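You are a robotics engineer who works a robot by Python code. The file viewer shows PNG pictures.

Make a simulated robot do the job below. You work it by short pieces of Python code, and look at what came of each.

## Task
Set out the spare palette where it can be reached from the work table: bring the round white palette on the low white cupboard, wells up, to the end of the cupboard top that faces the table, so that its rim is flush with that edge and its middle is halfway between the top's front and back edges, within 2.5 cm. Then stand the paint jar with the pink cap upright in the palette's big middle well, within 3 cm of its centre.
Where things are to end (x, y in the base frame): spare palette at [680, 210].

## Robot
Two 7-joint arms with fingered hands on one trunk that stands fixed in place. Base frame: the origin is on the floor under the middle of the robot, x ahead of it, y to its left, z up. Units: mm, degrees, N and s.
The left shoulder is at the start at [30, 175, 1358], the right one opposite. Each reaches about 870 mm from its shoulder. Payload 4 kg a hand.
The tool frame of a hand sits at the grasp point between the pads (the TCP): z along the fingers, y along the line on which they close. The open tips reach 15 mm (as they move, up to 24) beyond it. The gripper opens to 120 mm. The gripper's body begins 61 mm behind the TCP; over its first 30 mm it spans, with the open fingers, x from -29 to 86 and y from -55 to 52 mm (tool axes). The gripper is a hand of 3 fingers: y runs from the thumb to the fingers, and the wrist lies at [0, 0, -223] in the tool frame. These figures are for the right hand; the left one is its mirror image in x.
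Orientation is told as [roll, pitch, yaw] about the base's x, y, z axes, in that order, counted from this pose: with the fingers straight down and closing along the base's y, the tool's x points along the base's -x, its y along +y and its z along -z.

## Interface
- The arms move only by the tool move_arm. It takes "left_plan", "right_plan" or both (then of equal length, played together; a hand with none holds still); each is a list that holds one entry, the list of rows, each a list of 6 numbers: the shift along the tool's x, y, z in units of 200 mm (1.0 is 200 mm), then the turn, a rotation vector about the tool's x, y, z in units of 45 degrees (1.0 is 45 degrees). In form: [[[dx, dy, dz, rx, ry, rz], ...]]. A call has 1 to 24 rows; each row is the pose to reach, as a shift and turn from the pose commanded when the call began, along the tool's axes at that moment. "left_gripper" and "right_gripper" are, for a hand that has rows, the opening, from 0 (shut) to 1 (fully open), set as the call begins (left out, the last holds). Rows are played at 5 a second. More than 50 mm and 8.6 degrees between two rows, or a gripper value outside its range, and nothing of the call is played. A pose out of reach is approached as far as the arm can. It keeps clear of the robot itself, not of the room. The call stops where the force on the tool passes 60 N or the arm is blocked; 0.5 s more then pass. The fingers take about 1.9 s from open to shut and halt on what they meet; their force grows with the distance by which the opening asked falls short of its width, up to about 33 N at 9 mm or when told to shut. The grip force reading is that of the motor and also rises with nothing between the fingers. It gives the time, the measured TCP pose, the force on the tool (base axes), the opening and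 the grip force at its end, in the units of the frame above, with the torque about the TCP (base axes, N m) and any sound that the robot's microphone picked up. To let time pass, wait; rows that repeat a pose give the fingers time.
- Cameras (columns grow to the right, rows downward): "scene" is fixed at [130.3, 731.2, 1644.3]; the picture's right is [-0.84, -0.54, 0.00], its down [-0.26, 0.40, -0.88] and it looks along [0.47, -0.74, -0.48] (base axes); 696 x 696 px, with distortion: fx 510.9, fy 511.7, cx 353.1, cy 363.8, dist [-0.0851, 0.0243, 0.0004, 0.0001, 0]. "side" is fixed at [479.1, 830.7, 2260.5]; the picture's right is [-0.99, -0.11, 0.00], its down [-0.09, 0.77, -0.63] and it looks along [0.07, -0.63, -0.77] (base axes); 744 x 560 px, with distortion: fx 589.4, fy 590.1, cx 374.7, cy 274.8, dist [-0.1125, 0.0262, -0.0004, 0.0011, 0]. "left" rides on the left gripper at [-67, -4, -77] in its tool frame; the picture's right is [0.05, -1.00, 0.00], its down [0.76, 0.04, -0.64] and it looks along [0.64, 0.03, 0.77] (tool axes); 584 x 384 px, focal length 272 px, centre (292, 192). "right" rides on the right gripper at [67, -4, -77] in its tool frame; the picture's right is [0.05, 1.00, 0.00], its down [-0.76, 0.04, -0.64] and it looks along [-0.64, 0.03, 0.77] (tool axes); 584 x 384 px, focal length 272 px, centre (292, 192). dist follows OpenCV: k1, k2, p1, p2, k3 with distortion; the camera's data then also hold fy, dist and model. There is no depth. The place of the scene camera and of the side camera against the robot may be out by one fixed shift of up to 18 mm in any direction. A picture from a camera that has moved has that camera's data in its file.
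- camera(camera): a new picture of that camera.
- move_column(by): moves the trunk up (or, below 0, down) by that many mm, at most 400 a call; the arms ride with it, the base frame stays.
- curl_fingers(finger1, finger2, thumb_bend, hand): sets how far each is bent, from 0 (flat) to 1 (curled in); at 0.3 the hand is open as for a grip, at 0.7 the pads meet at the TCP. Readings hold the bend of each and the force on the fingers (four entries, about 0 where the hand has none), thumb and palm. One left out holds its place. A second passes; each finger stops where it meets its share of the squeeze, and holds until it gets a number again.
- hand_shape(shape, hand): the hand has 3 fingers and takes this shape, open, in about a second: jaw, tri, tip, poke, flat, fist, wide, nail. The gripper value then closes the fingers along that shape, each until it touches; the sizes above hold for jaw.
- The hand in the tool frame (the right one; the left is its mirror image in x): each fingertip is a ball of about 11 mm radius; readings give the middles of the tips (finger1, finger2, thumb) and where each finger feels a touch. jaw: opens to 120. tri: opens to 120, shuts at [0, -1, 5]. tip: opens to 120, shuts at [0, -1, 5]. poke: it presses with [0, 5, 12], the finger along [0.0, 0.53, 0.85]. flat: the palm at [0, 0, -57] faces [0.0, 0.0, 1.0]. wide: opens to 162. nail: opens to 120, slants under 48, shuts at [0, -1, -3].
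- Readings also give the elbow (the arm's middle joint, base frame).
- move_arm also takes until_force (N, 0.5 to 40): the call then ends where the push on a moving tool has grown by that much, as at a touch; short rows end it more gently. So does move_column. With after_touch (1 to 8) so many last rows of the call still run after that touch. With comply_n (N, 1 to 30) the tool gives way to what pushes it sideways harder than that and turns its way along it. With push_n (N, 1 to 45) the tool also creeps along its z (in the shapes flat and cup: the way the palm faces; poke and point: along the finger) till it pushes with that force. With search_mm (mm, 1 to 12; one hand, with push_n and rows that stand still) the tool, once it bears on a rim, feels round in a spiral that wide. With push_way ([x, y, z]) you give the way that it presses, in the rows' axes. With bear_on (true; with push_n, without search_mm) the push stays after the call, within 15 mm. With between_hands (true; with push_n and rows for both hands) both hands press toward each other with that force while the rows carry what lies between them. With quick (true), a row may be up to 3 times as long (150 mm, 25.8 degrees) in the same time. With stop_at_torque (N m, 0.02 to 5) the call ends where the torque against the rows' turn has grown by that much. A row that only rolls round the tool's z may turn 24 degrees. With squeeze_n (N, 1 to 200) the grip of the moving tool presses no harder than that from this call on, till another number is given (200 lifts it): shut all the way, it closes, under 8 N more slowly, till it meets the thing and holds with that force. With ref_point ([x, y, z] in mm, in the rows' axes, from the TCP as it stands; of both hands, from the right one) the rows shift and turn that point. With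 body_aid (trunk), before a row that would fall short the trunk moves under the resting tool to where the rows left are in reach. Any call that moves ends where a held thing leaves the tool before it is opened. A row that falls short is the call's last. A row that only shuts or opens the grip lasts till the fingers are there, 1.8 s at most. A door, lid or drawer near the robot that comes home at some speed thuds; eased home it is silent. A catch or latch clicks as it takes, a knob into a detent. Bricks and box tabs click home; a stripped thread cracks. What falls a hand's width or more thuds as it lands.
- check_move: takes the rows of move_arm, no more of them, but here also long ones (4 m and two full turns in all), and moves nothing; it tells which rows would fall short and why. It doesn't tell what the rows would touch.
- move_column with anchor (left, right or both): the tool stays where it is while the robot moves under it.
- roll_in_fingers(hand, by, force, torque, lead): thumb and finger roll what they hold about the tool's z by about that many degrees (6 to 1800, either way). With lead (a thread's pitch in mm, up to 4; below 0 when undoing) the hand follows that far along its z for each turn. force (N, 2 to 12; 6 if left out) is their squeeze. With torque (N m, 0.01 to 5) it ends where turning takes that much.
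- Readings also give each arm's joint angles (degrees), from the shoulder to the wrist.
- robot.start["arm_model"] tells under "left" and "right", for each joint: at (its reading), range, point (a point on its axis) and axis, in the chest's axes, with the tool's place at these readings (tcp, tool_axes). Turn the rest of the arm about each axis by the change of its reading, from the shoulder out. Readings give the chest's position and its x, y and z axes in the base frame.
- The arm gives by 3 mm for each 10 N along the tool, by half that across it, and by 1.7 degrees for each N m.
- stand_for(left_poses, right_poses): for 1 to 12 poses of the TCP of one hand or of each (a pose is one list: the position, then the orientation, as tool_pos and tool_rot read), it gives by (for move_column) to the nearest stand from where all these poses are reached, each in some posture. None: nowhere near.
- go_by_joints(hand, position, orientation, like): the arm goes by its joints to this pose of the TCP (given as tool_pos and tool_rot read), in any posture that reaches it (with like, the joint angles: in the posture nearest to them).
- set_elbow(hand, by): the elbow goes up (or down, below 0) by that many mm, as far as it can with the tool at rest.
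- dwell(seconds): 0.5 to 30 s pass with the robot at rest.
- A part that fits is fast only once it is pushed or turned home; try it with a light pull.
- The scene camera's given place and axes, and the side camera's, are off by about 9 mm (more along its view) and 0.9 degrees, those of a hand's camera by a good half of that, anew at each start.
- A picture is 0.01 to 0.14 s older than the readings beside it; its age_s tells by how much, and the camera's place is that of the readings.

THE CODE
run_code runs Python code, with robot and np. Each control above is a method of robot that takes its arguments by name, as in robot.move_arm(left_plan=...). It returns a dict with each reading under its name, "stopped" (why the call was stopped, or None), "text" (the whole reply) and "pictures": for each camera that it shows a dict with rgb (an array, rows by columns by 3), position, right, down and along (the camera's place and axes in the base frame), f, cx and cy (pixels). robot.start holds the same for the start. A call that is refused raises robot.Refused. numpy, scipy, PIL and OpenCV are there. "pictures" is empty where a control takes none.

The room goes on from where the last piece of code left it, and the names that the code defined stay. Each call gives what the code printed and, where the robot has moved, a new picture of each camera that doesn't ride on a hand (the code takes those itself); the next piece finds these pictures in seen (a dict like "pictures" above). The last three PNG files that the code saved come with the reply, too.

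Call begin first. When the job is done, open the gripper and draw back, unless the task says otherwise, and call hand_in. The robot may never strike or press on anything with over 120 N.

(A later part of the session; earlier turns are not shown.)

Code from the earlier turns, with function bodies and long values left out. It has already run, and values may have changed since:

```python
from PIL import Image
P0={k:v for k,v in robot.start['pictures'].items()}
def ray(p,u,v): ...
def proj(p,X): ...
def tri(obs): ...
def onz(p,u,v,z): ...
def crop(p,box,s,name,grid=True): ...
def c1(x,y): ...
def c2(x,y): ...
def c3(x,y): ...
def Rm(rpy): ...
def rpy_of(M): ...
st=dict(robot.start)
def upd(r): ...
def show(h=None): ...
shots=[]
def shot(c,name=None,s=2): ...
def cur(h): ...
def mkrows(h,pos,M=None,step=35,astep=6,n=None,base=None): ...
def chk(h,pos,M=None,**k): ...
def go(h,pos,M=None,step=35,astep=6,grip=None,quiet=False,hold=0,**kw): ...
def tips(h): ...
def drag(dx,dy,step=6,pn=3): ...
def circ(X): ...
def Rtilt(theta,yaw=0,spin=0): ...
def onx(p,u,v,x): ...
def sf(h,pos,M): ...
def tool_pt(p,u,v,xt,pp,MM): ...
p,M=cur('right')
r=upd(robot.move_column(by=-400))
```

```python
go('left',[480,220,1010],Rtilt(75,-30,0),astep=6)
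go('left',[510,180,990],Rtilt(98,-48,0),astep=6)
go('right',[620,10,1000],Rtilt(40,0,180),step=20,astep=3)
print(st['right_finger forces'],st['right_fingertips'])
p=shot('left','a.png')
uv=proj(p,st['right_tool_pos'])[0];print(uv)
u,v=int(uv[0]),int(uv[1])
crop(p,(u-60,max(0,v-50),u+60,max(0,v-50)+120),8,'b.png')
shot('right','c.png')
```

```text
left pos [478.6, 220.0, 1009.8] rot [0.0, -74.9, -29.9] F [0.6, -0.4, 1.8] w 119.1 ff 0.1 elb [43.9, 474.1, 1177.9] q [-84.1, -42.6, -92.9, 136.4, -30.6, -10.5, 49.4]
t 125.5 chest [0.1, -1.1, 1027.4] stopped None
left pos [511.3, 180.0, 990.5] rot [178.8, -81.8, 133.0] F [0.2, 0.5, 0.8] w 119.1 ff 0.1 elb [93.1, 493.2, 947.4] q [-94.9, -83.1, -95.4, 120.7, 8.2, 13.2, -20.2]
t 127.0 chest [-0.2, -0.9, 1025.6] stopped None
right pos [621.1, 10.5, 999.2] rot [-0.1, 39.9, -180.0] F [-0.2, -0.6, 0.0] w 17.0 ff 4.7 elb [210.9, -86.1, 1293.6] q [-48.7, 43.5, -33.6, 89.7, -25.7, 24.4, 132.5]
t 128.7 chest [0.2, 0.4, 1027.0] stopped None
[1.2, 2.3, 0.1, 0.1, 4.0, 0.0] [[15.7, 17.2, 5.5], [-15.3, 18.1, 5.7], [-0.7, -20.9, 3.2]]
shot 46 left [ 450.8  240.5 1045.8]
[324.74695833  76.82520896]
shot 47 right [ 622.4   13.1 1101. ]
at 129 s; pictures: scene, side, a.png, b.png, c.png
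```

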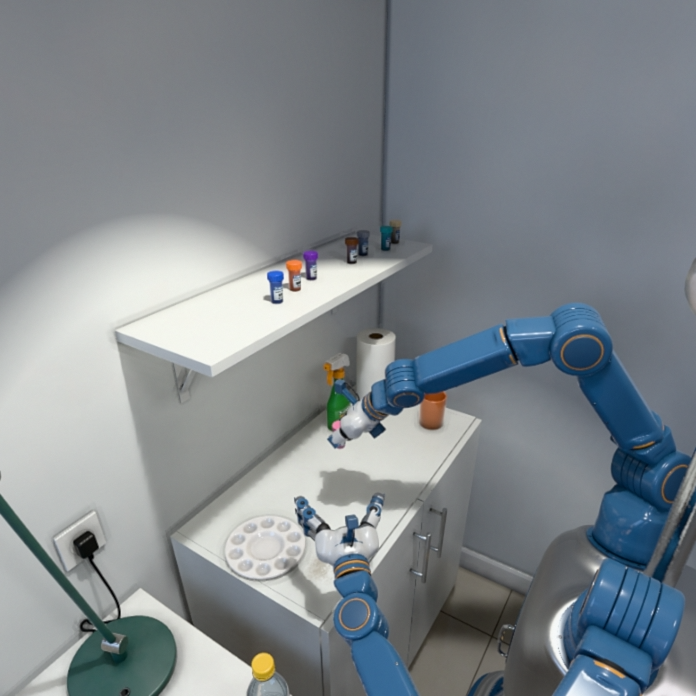

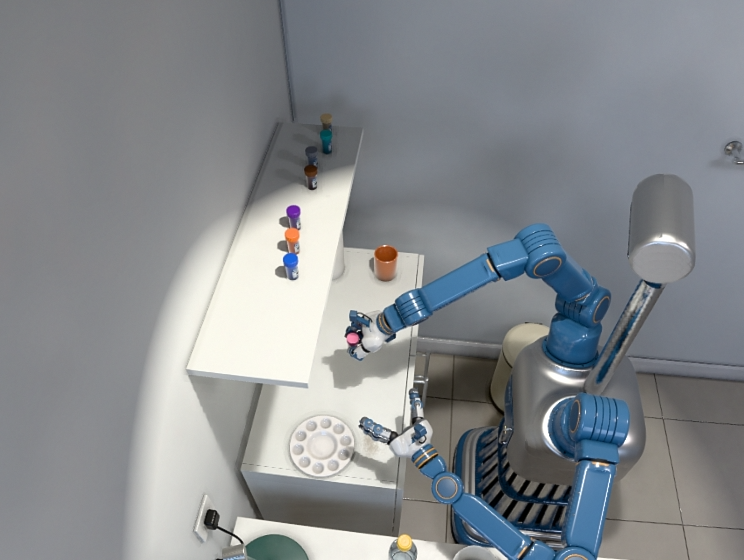

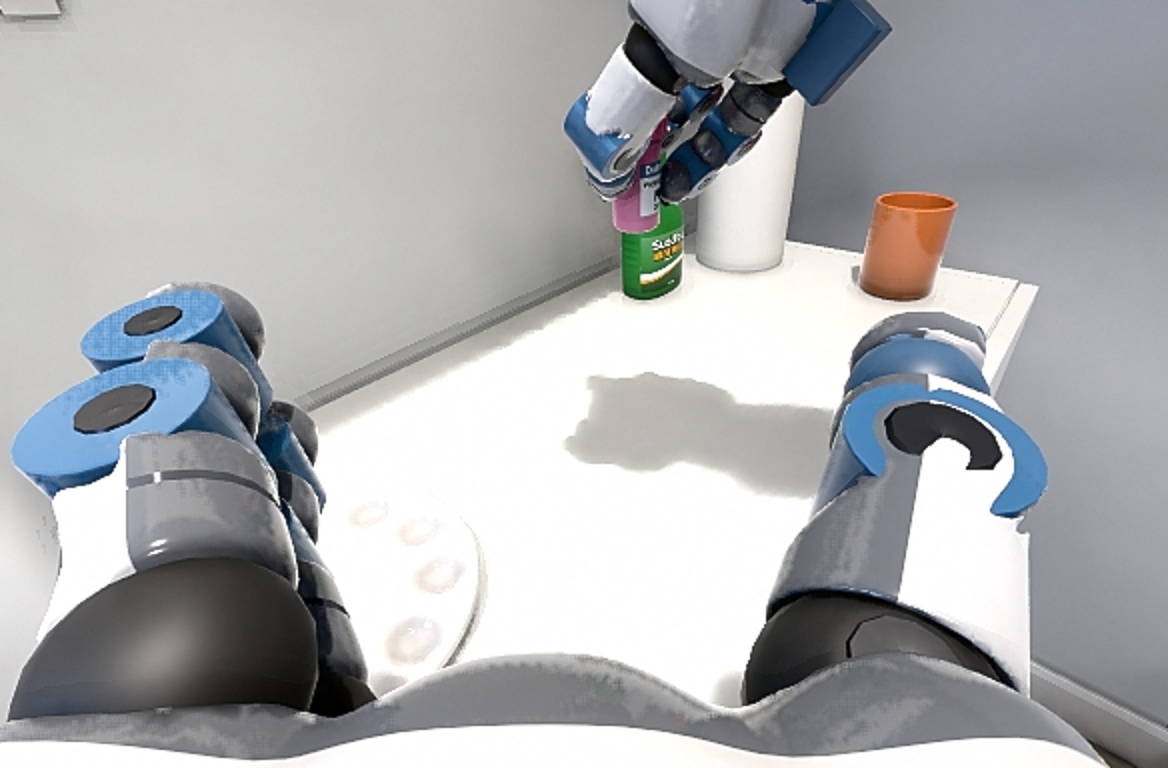

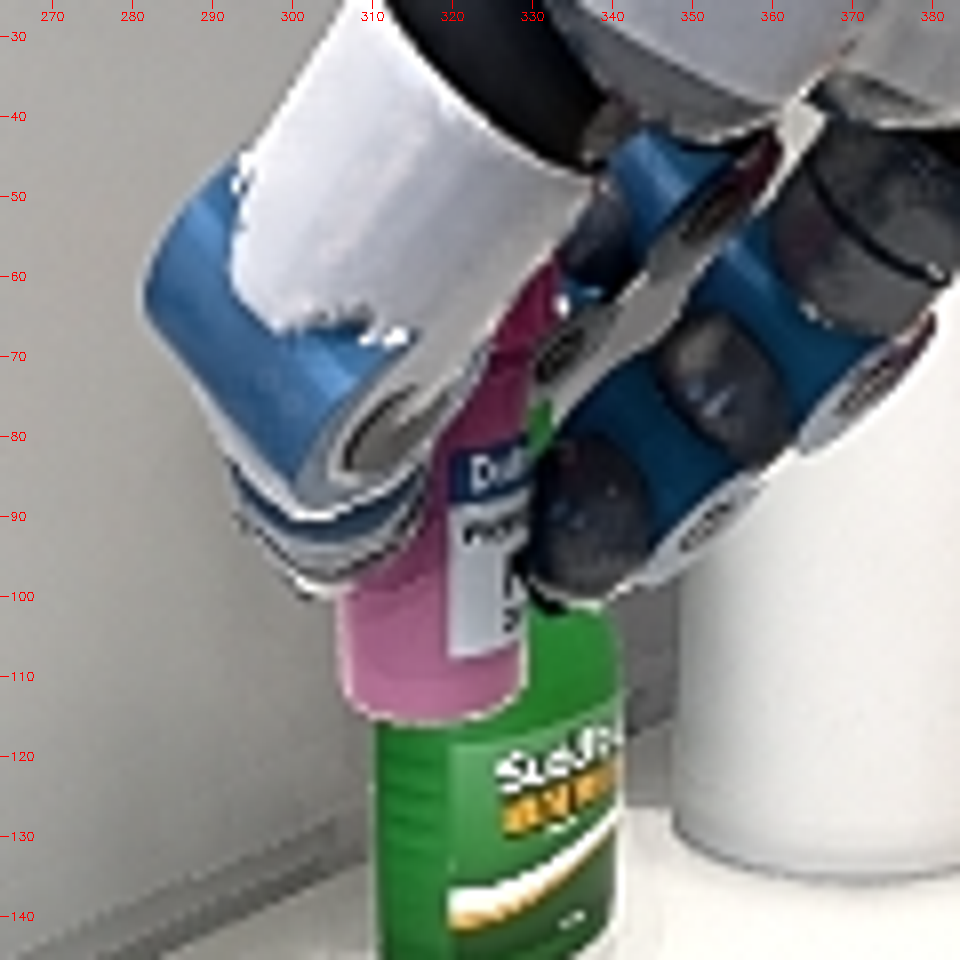

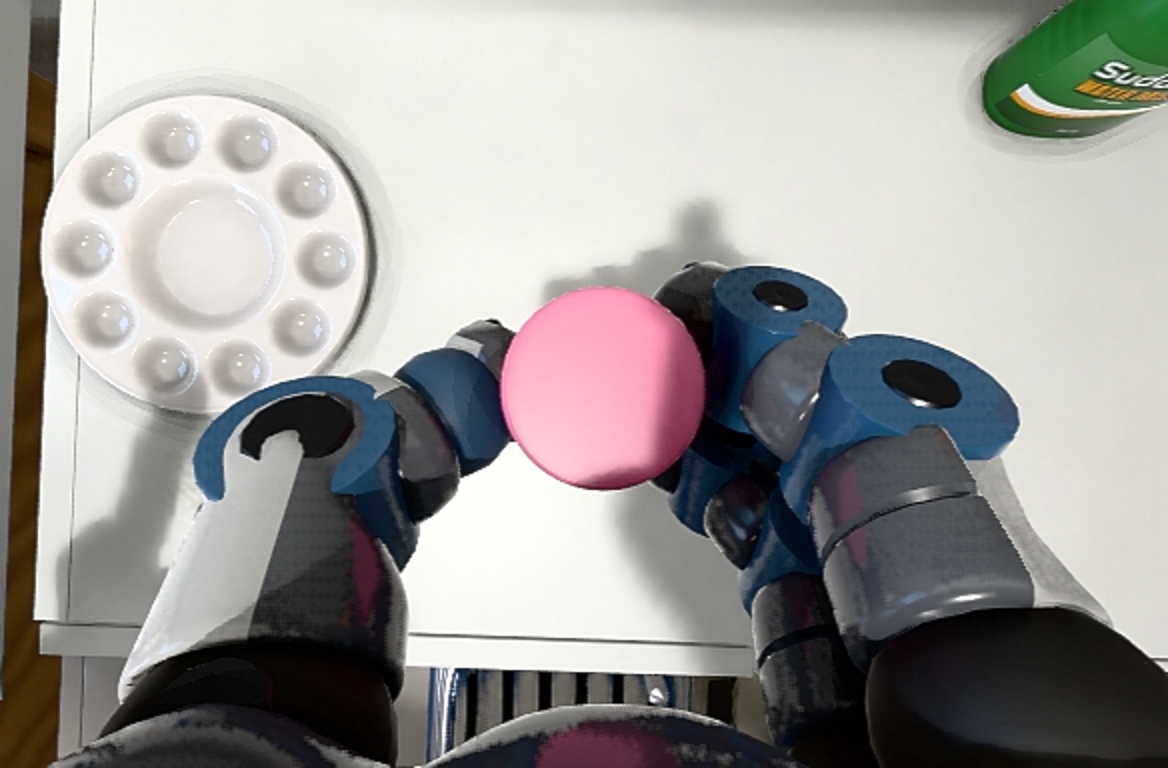

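```python
s=shots[46]
o,d=ray(s,318,115.5); pj=np.array(st['right_tool_pos'])
t=(np.linalg.norm(pj[:2]+[3,0]-o[:2])-12)/np.linalg.norm(d[:2]); print('jar bottom front',o+d*t,'tcp',pj)
s=shots[47]
wl=[(171,139),(248,143),(306,188),(326,258),(301,326),(237,369),(164,366),(105,320),(84,249),(110,180)]
X=np.array([onz(s,a/2,b/2,808) for a,b in wl]);print('palette by right cam',circ(X))
print('cap',onz(s,603/2,388/2,1101-82))
r=upd(robot.set_elbow(hand='left',by=200)); show('left')
go('left',[470,260,1060],Rtilt(80,-25,0),astep=5)
chk('right',[677,212,900],Rtilt(40,30,180))
```

```text
jar bottom front [620.24798709  22.66351866 964.56820954] tcp [621.1  10.5 999.2]
palette by right cam (array([681.3, 204.5]), np.float64(62.3))
cap [ 621.8    7.3 1019. ]
left pos [511.4, 180.3, 991.0] rot [178.6, -81.8, 133.3] F [-0.4, -0.2, -0.2] w 119.1 ff 0.1 elb [152.3, 463.2, 1149.7] q [-112.2, -46.0, -131.1, 120.7, 84.7, 48.9, -79.4]
t 130.7 chest [-0.6, 0.5, 1027.3] stopped None
left pos [468.8, 259.2, 1058.2] rot [-2.4, -79.9, -22.7] F [-1.0, 0.6, 0.4] w 119.1 ff 0.0 elb [53.5, 338.9, 1317.8] q [-76.9, -6.8, -104.5, 135.9, 107.3, 44.4, -69.2]
t 132.4 chest [0.7, 0.6, 1026.4] stopped None
every row is in reach
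right fingertips at the last pose, as now bent (base frame): [[699.0, 201.0, 905.0], [679.0, 191.0, 886.0], [668.0, 229.0, 897.0]]
at 132 s; pictures: scene, side
```

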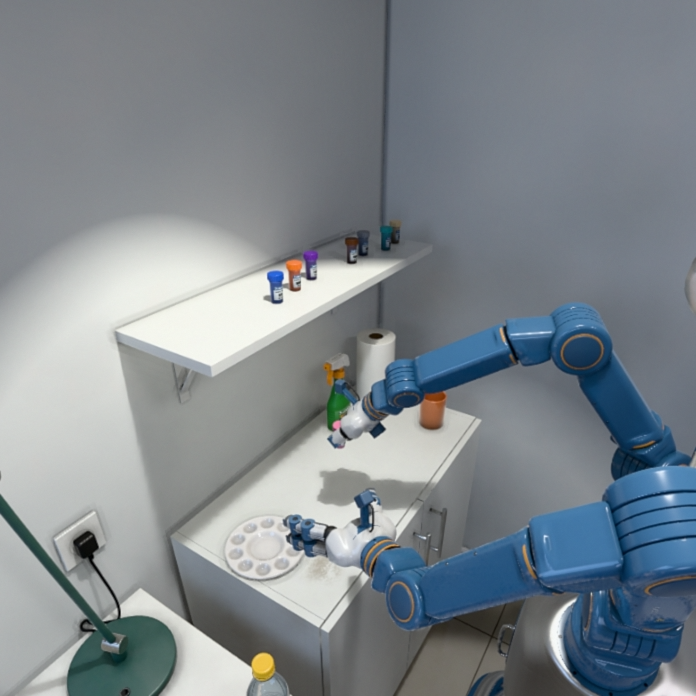

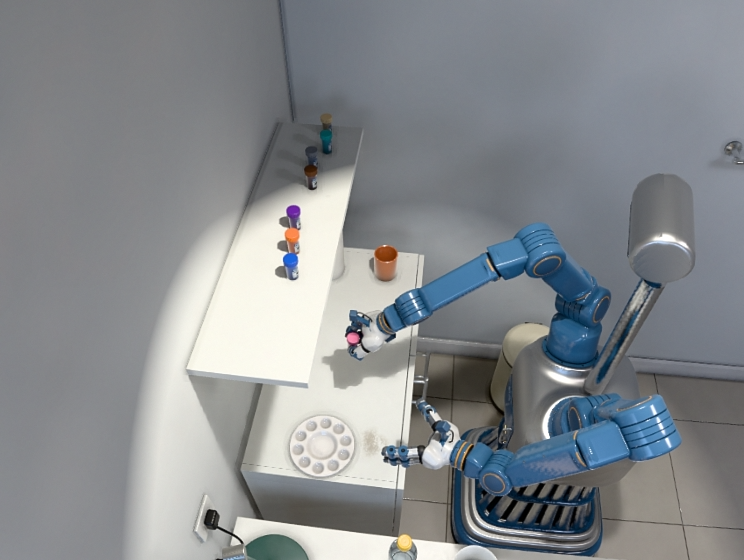

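```python
go('left',[490,340,1090],Rtilt(80,-20,0),astep=5)
Mq=Rtilt(40,28,180)
go('right',[679,212,890],Mq,step=16,astep=3,hold=1)
print(st['right_finger forces'],st['right_fingertips'])
chk('right',[679,212,830],Mq)
shot('right','a.png');shot('left','b.png')
p=shot('scene');crop(p,(190,450,340,600),6,'c.png')
```

```text
left pos [491.8, 336.6, 1090.7] rot [1.2, -80.2, -21.2] F [-0.1, -0.5, 0.1] w 119.1 ff 0.0 elb [50.0, 337.1, 1316.8] q [-74.6, -6.5, -107.4, 124.5, 97.8, 43.9, -55.7]
t 133.5 chest [0.5, 0.4, 1026.4] stopped None
right pos [680.9, 210.7, 889.1] rot [0.1, 40.2, -152.0] F [-0.4, 0.6, 0.6] w 17.4 ff 5.0 elb [307.6, -27.0, 1143.2] q [-33.6, 74.2, -7.1, 48.6, -22.5, 28.8, 106.4]
t 136.9 chest [0.6, 0.6, 1026.4] stopped None
[0.8, 2.3, 0.0, 0.1, 3.5, 0.0] [[14.6, 18.9, 5.1], [-16.6, 17.9, 4.3], [0.0, -19.9, 3.2]]
every row is in reach
right fingertips at the last pose, as now bent (base frame): [[699.0, 202.0, 836.0], [677.0, 191.0, 817.0], [670.0, 230.0, 828.0]]
shot 48 right [680.1 216.1 990.9]
shot 49 left [ 429.7  355.7 1170.2]
shot 50 scene [ 130.3  731.2 1644.3]
at 137 s; pictures: scene, side, a.png, b.png, c.png
```

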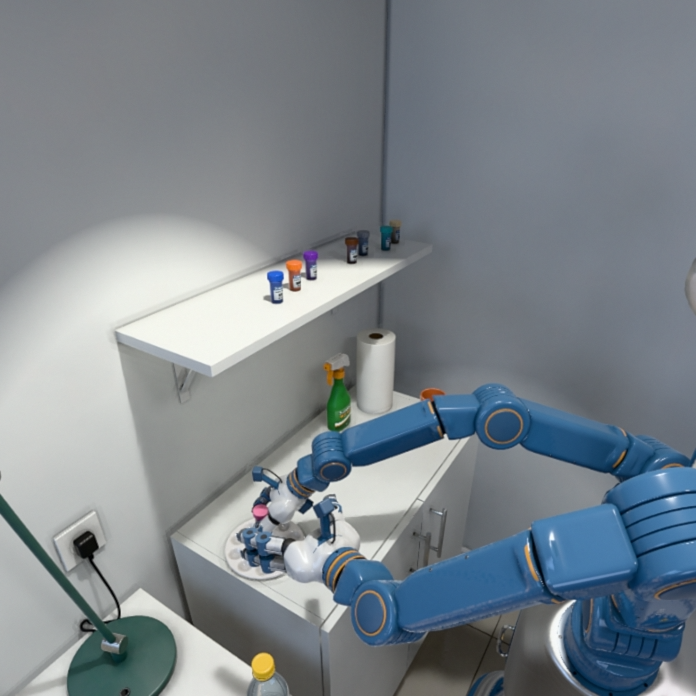

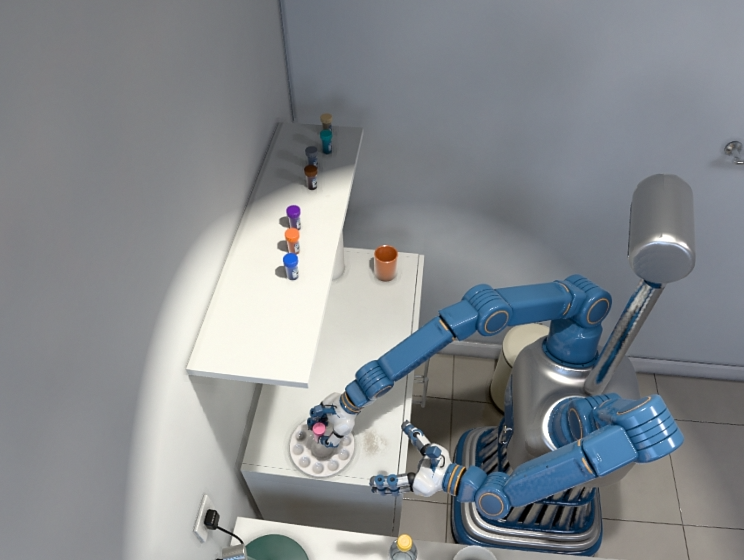

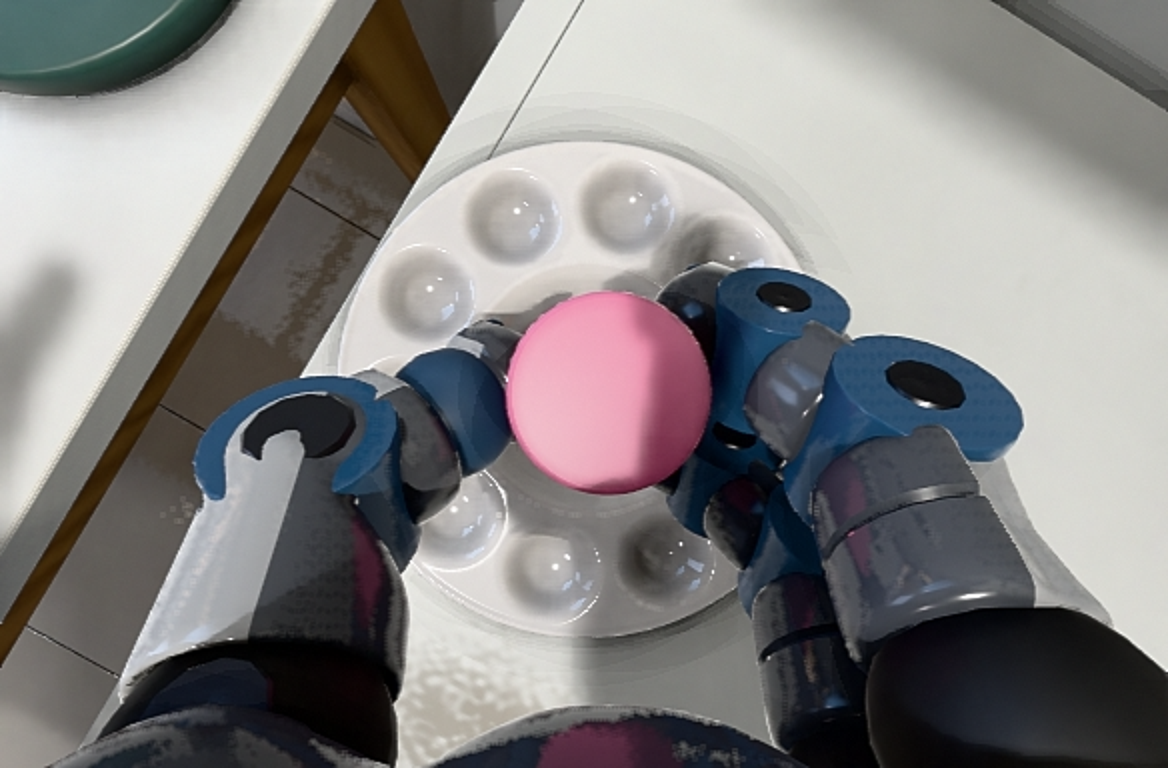

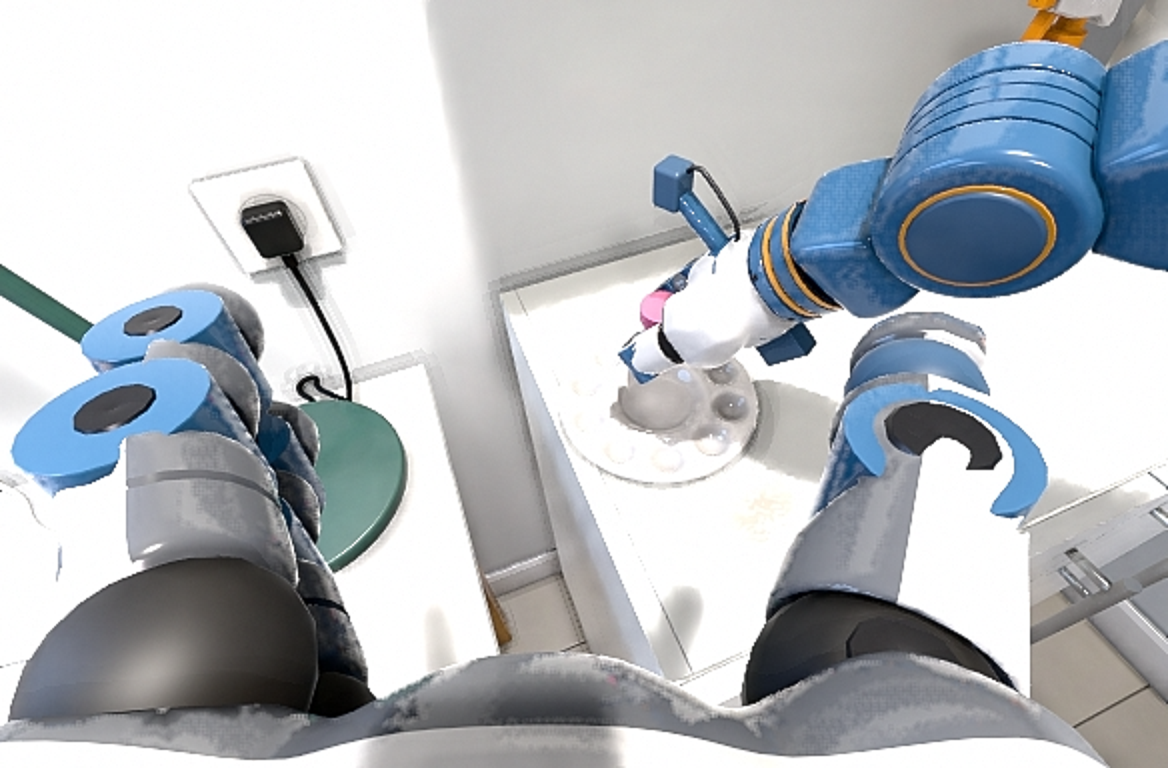

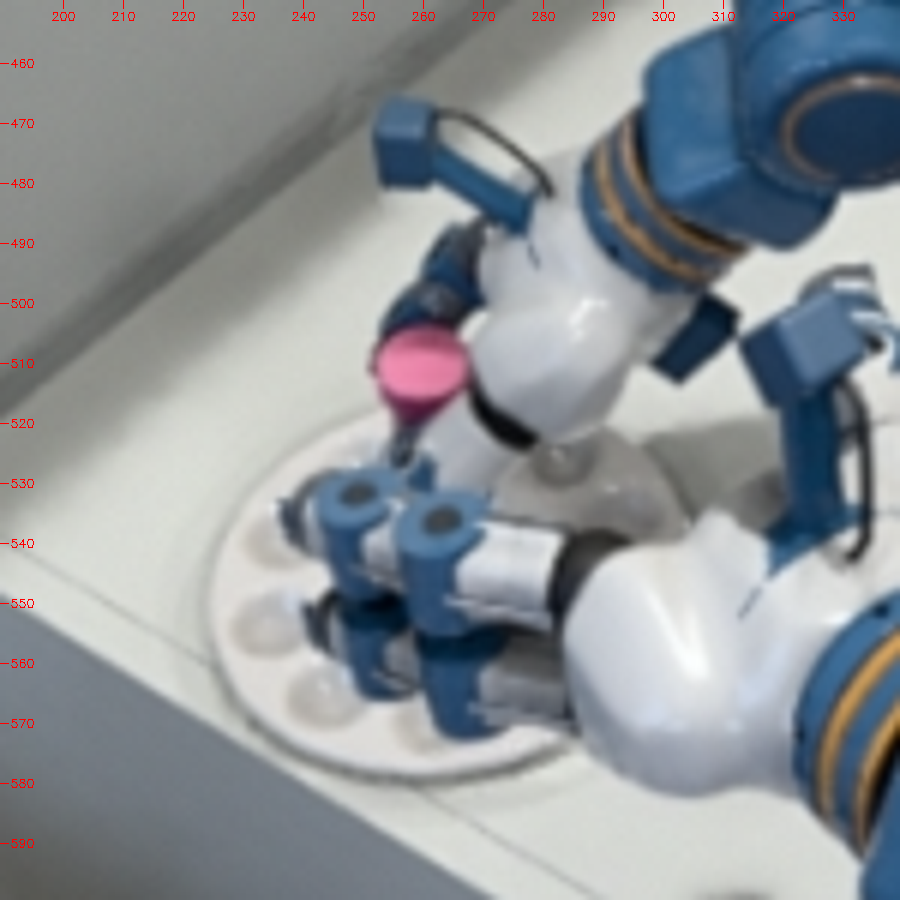

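```python
Mq=Rtilt(38.5,28,180)
go('right',[679,213,848],Mq,step=9,hold=1)
r=go('right',[679,213,828],Mq,step=1.5,until_force=2.0)
print(st['right_finger forces'],st['right_fingertips'],r.get('right_touch'),tips('right'))
shot('right','a.png');p=shot('left');crop(p,(260,130,400,250),7,'b.png')
p=shot('side');crop(p,(270,390,380,490),8,'c.png')
```

```text
right pos [678.3, 211.7, 848.6] rot [0.2, 38.5, -152.0] F [0.1, 0.1, -1.2] w 17.4 ff 5.0 elb [313.6, -20.4, 1116.7] q [-32.8, 78.4, -7.4, 46.6, -22.1, 28.0, 106.2]
t 138.4 chest [0.6, 0.6, 1026.4] stopped None
right pos [677.9, 213.4, 837.1] rot [0.2, 38.5, -152.0] F [0.5, 0.2, -0.6] w 17.1 ff 4.6 elb [312.8, -18.2, 1109.6] q [-32.7, 79.9, -7.8, 46.2, -22.0, 27.0, 106.5]
t 140.9 chest [0.6, 0.6, 1026.4] stopped stopped in row 10 (right hand): the force on the tool changed by as much as was asked; the commanded pose now lies on the row's line, as far along as the tool got
[1.1, 2.4, 0.1, 0.0, 3.9, 0.0] [[15.6, 19.7, 4.8], [-15.8, 18.1, 4.3], [0.0, -19.9, 3.2]] [[12.8, 12.2, 0.5], [-11.0, 11.6, 7.7], [0.5, -10.4, 2.8]] [[700.5 203.1 843.1]
 [677.8 192.8 823.9]
 [670.4 231.9 834.5]]
shot 51 right [680.5 220.3 938.2]
shot 52 left [ 429.6  355.7 1170.2]
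shot 53 side [ 479.1  830.7 2260.5]
at 141 s; pictures: scene, side, a.png, b.png, c.png
```

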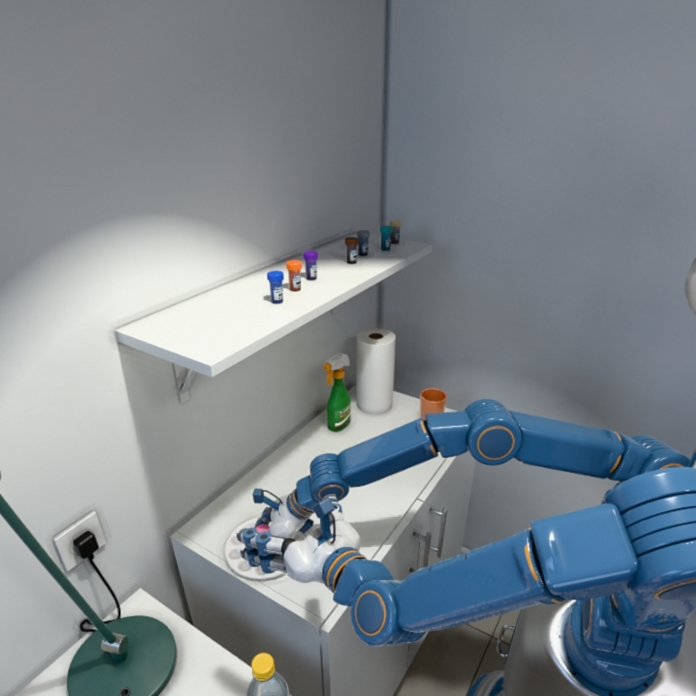

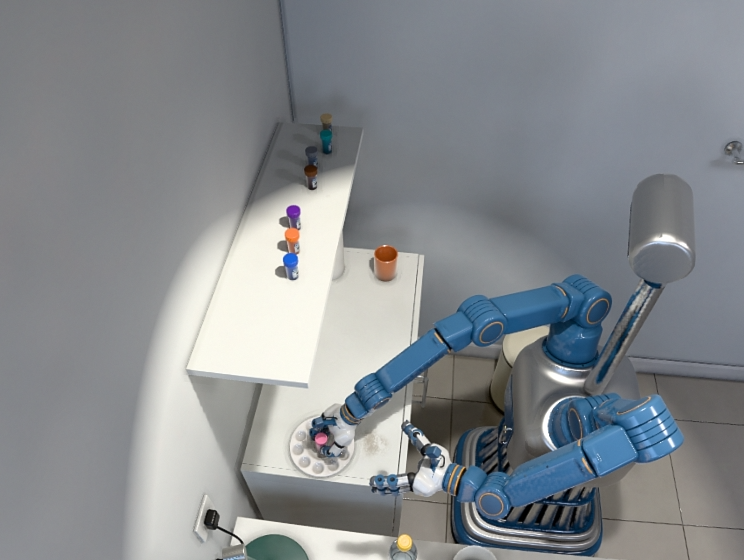

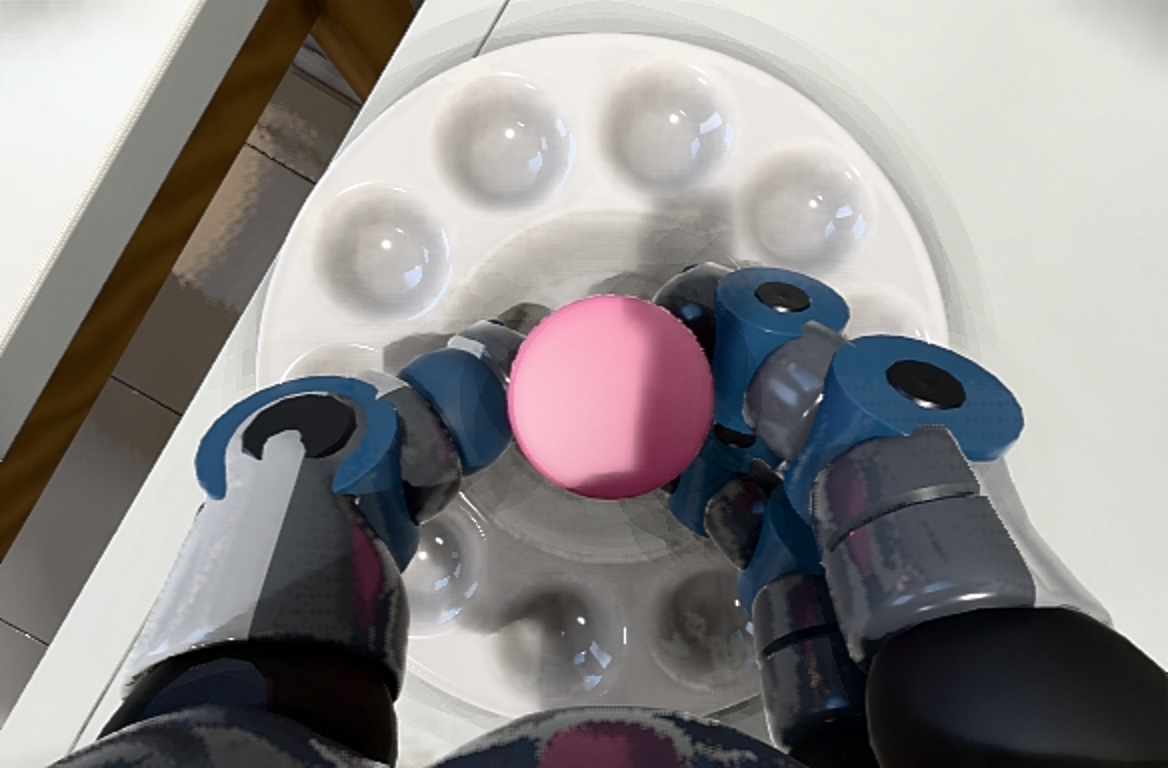

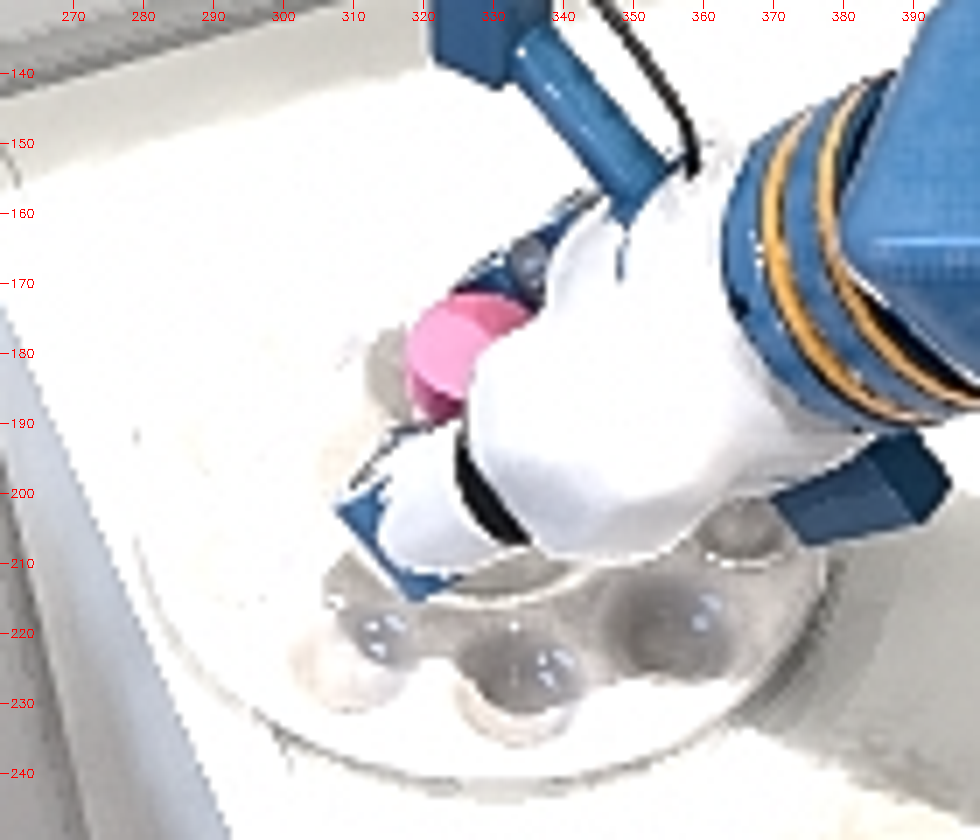

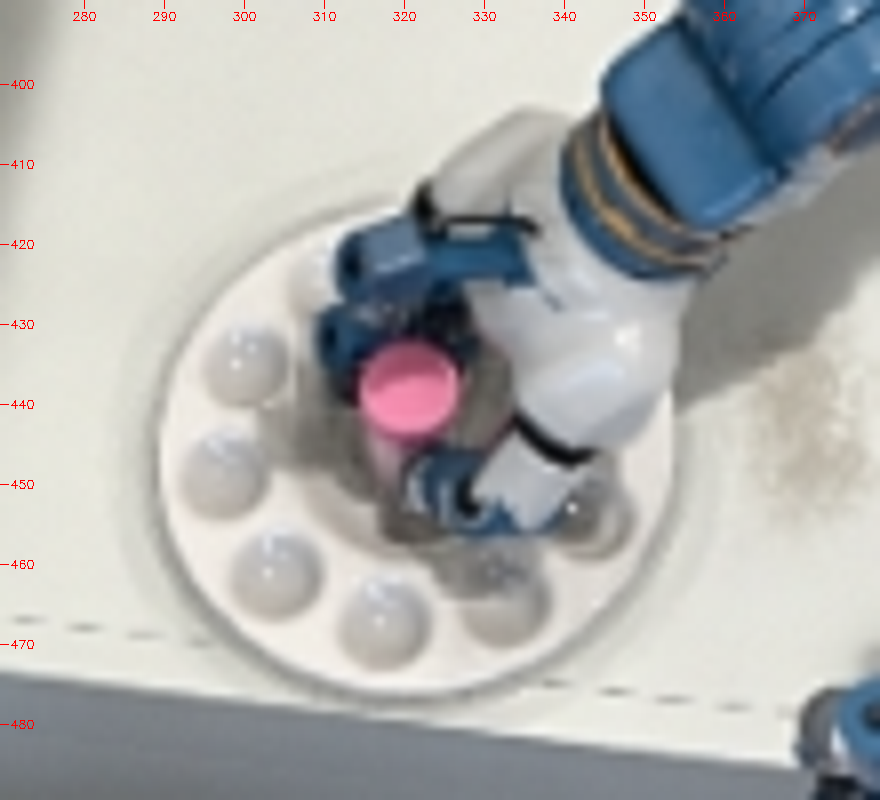

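```python
p,M=cur('right')
r=go('right',p+[0,0,-1.2],M,step=0.6,hold=4)
print(r.get('right_mean force'),st['right_finger forces'],r.get('right_touch'))
shot('right','a.png')
```

```text
right pos [678.3, 213.3, 835.8] rot [0.2, 38.5, -152.0] F [1.2, 0.2, 2.8] w 16.3 ff 7.6 elb [312.8, -18.2, 1109.6] q [-32.6, 79.9, -7.9, 46.3, -22.0, 26.8, 106.5]
t 142.6 chest [0.4, 0.5, 1026.4] stopped None
[0.32, -0.02, 2.2] [1.8, 3.6, 0.0, 0.0, 5.7, 0.0] [[13.4, 12.9, -0.1], [-10.8, 10.4, 9.6], [-0.1, -10.2, 2.8]]
shot 54 right [679.4 219.1 935.8]
at 143 s; pictures: scene, side, a.png
```

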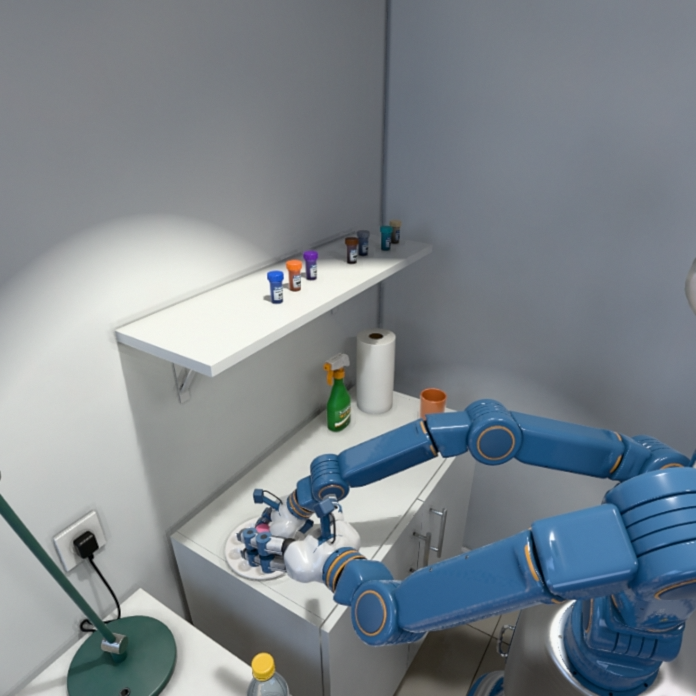

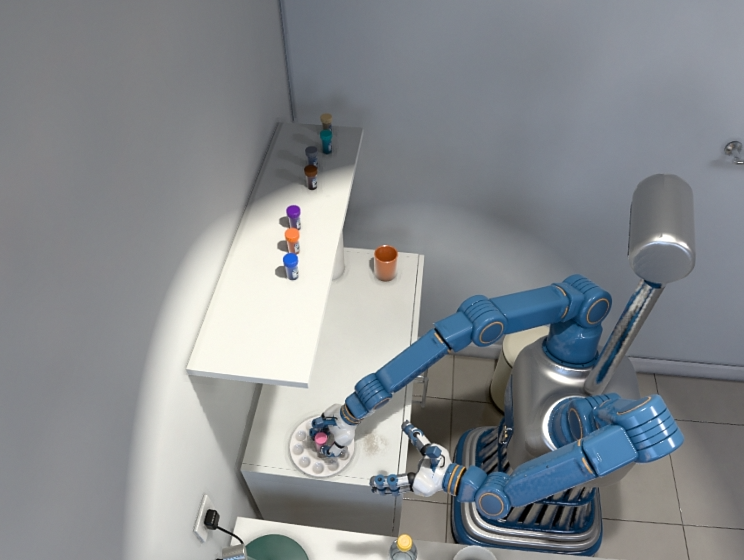

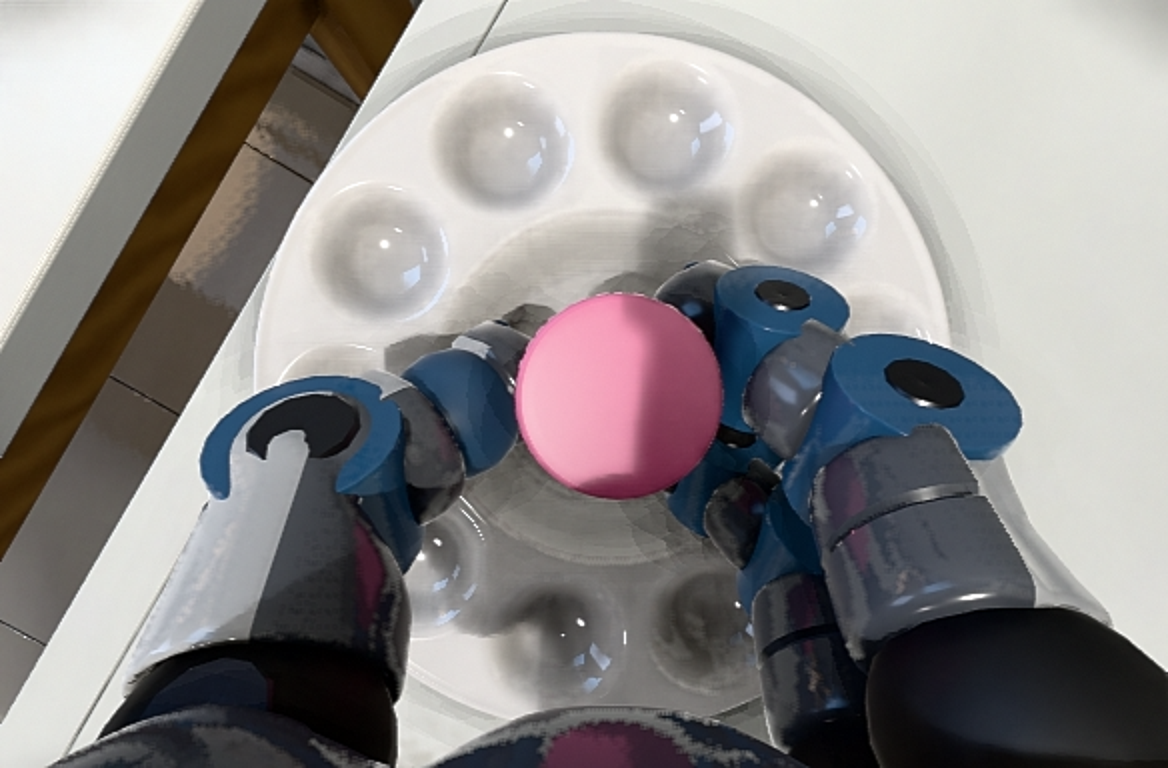

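```python
ims=[]
for g in (0.17,0.22,0.30,0.48):
    r=upd(robot.move_arm(right_plan=[[[0]*6]*3],right_gripper=g))
    print(g,st['right_grip_width'],st['right_finger forces'],r.get('right_mean force'))
    ims.append(robot.camera(camera='right')['pictures']['right']['rgb'])
Image.fromarray(np.vstack([np.hstack(ims[:2]),np.hstack(ims[2:])])).save('a.png')
```

```text
0.17 19.0 [0.2, 0.1, 0.0, 0.0, 0.2, 0.0] [0.03, -0.11, 1.1]
0.22 24.6 [0.0, 0.0, 0.1, 0.1, 0.0, 0.1] [-0.2, 0.13, -0.12]
0.3 36.0 [0.1, 0.0, 0.0, 0.1, 0.0, 0.0] [-0.12, -0.13, -0.19]
0.48 57.2 [0.1, 0.2, 0.1, 0.0, 0.1, 0.1] [0.01, 0.03, 0.21]
at 148 s; pictures: scene, side, a.png
```

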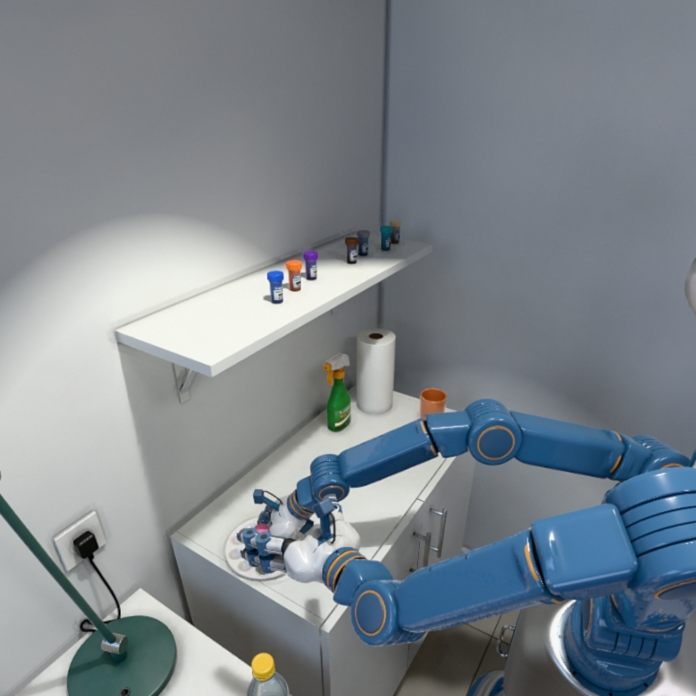

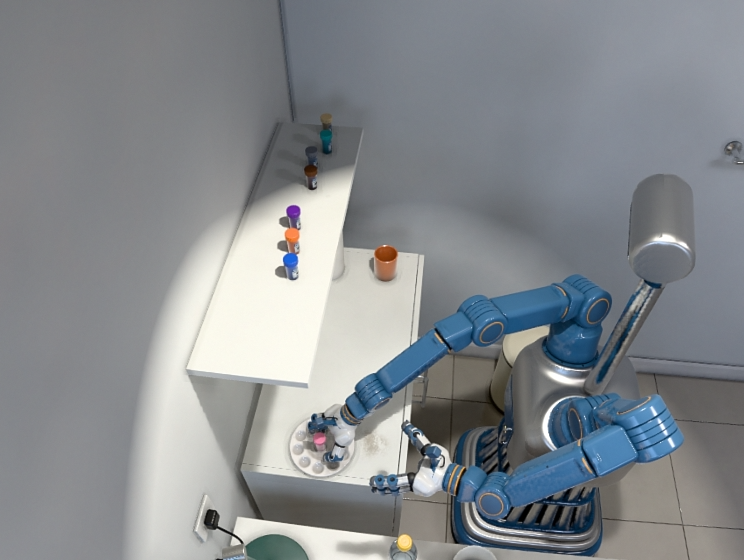

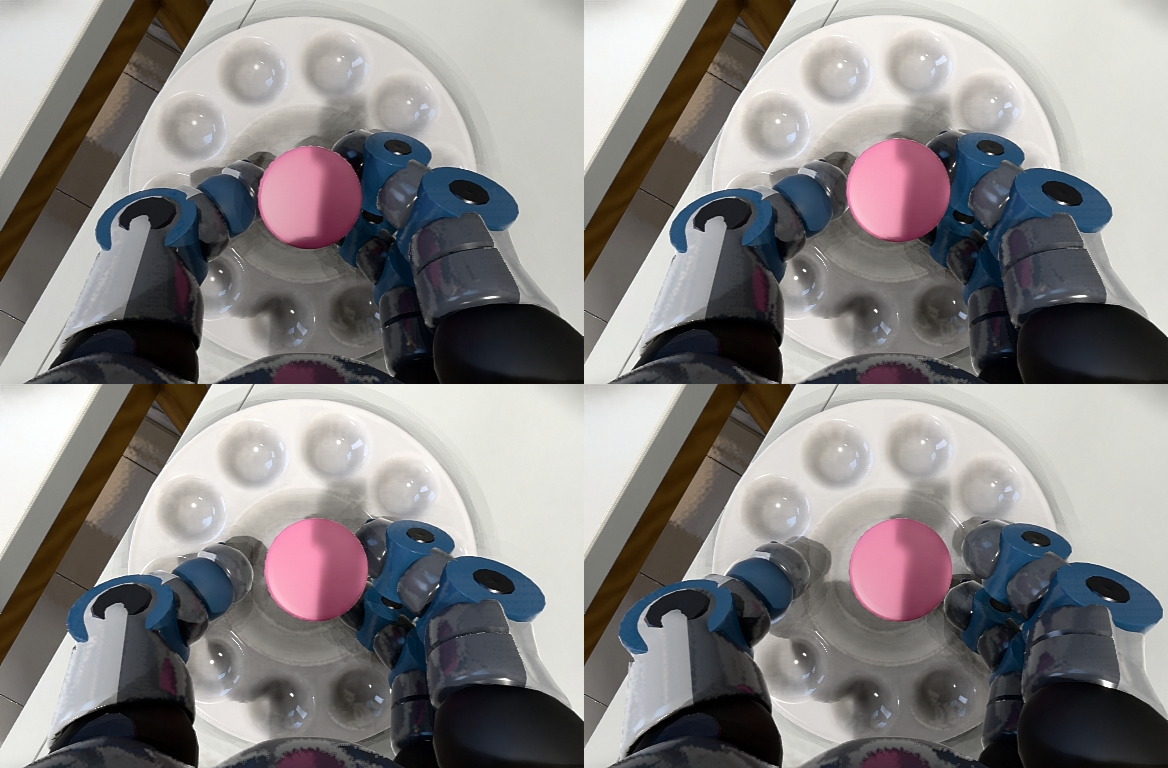

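```python
p,M=cur('right')
go('right',p-70*M[:,2],M,step=7)
go('right',[600,170,930],Rtilt(60,28,180),step=20,astep=4,grip=1.0,hold=3)
shot('right','a.png')
go('right',[500,-110,1030],Rtilt(45,5,180),step=25,astep=4)
go('left',[470,230,1130],Rtilt(75,-10,0),astep=4)
r=upd(robot.dwell(seconds=2))
p=shot('scene');crop(p,(160,470,360,650),5,'b.png')
p=shot('side');crop(p,(230,380,420,510),5,'c.png')
```

```text
right pos [639.7, 192.8, 890.4] rot [0.2, 38.5, -152.0] F [-0.8, 0.0, -0.3] w 57.3 ff 0.0 elb [286.8, -34.8, 1191.4] q [-37.7, 65.4, -11.7, 66.8, -22.0, 21.5, 110.0]
t 150.2 chest [0.6, 0.6, 1026.4] stopped None
right pos [598.8, 170.7, 931.5] rot [-0.2, 59.7, -152.0] F [0.5, 0.7, -0.2] w 119.4 ff 0.1 elb [205.7, 12.3, 1239.5] q [-59.6, 60.5, -39.7, 98.2, -16.1, -20.1, 122.0]
t 152.2 chest [0.6, 0.5, 1026.1] stopped None
shot 55 right [ 569.1  158.9 1028.3]
right pos [502.5, -110.1, 1027.9] rot [-0.2, 45.0, -175.2] F [0.2, -0.2, -0.9] w 119.6 ff 0.1 elb [87.9, -158.3, 1354.0] q [-79.7, 22.3, -71.9, 126.2, -18.2, 5.0, 111.7]
t 155.2 chest [0.5, 0.7, 1026.8] stopped None
left pos [468.5, 229.0, 1130.0] rot [0.1, -75.1, -9.9] F [0.2, 0.1, -0.4] w 119.1 ff 0.0 elb [54.4, 100.6, 1350.9] q [-91.8, 36.4, -121.4, 138.9, 120.1, 51.1, -37.7]
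t 156.4 chest [0.5, 0.5, 1026.1] stopped None
shot 56 scene [ 130.3  731.2 1644.3]
shot 57 side [ 479.1  830.7 2260.5]
at 158 s; pictures: scene, side, a.png, b.png, c.png
```

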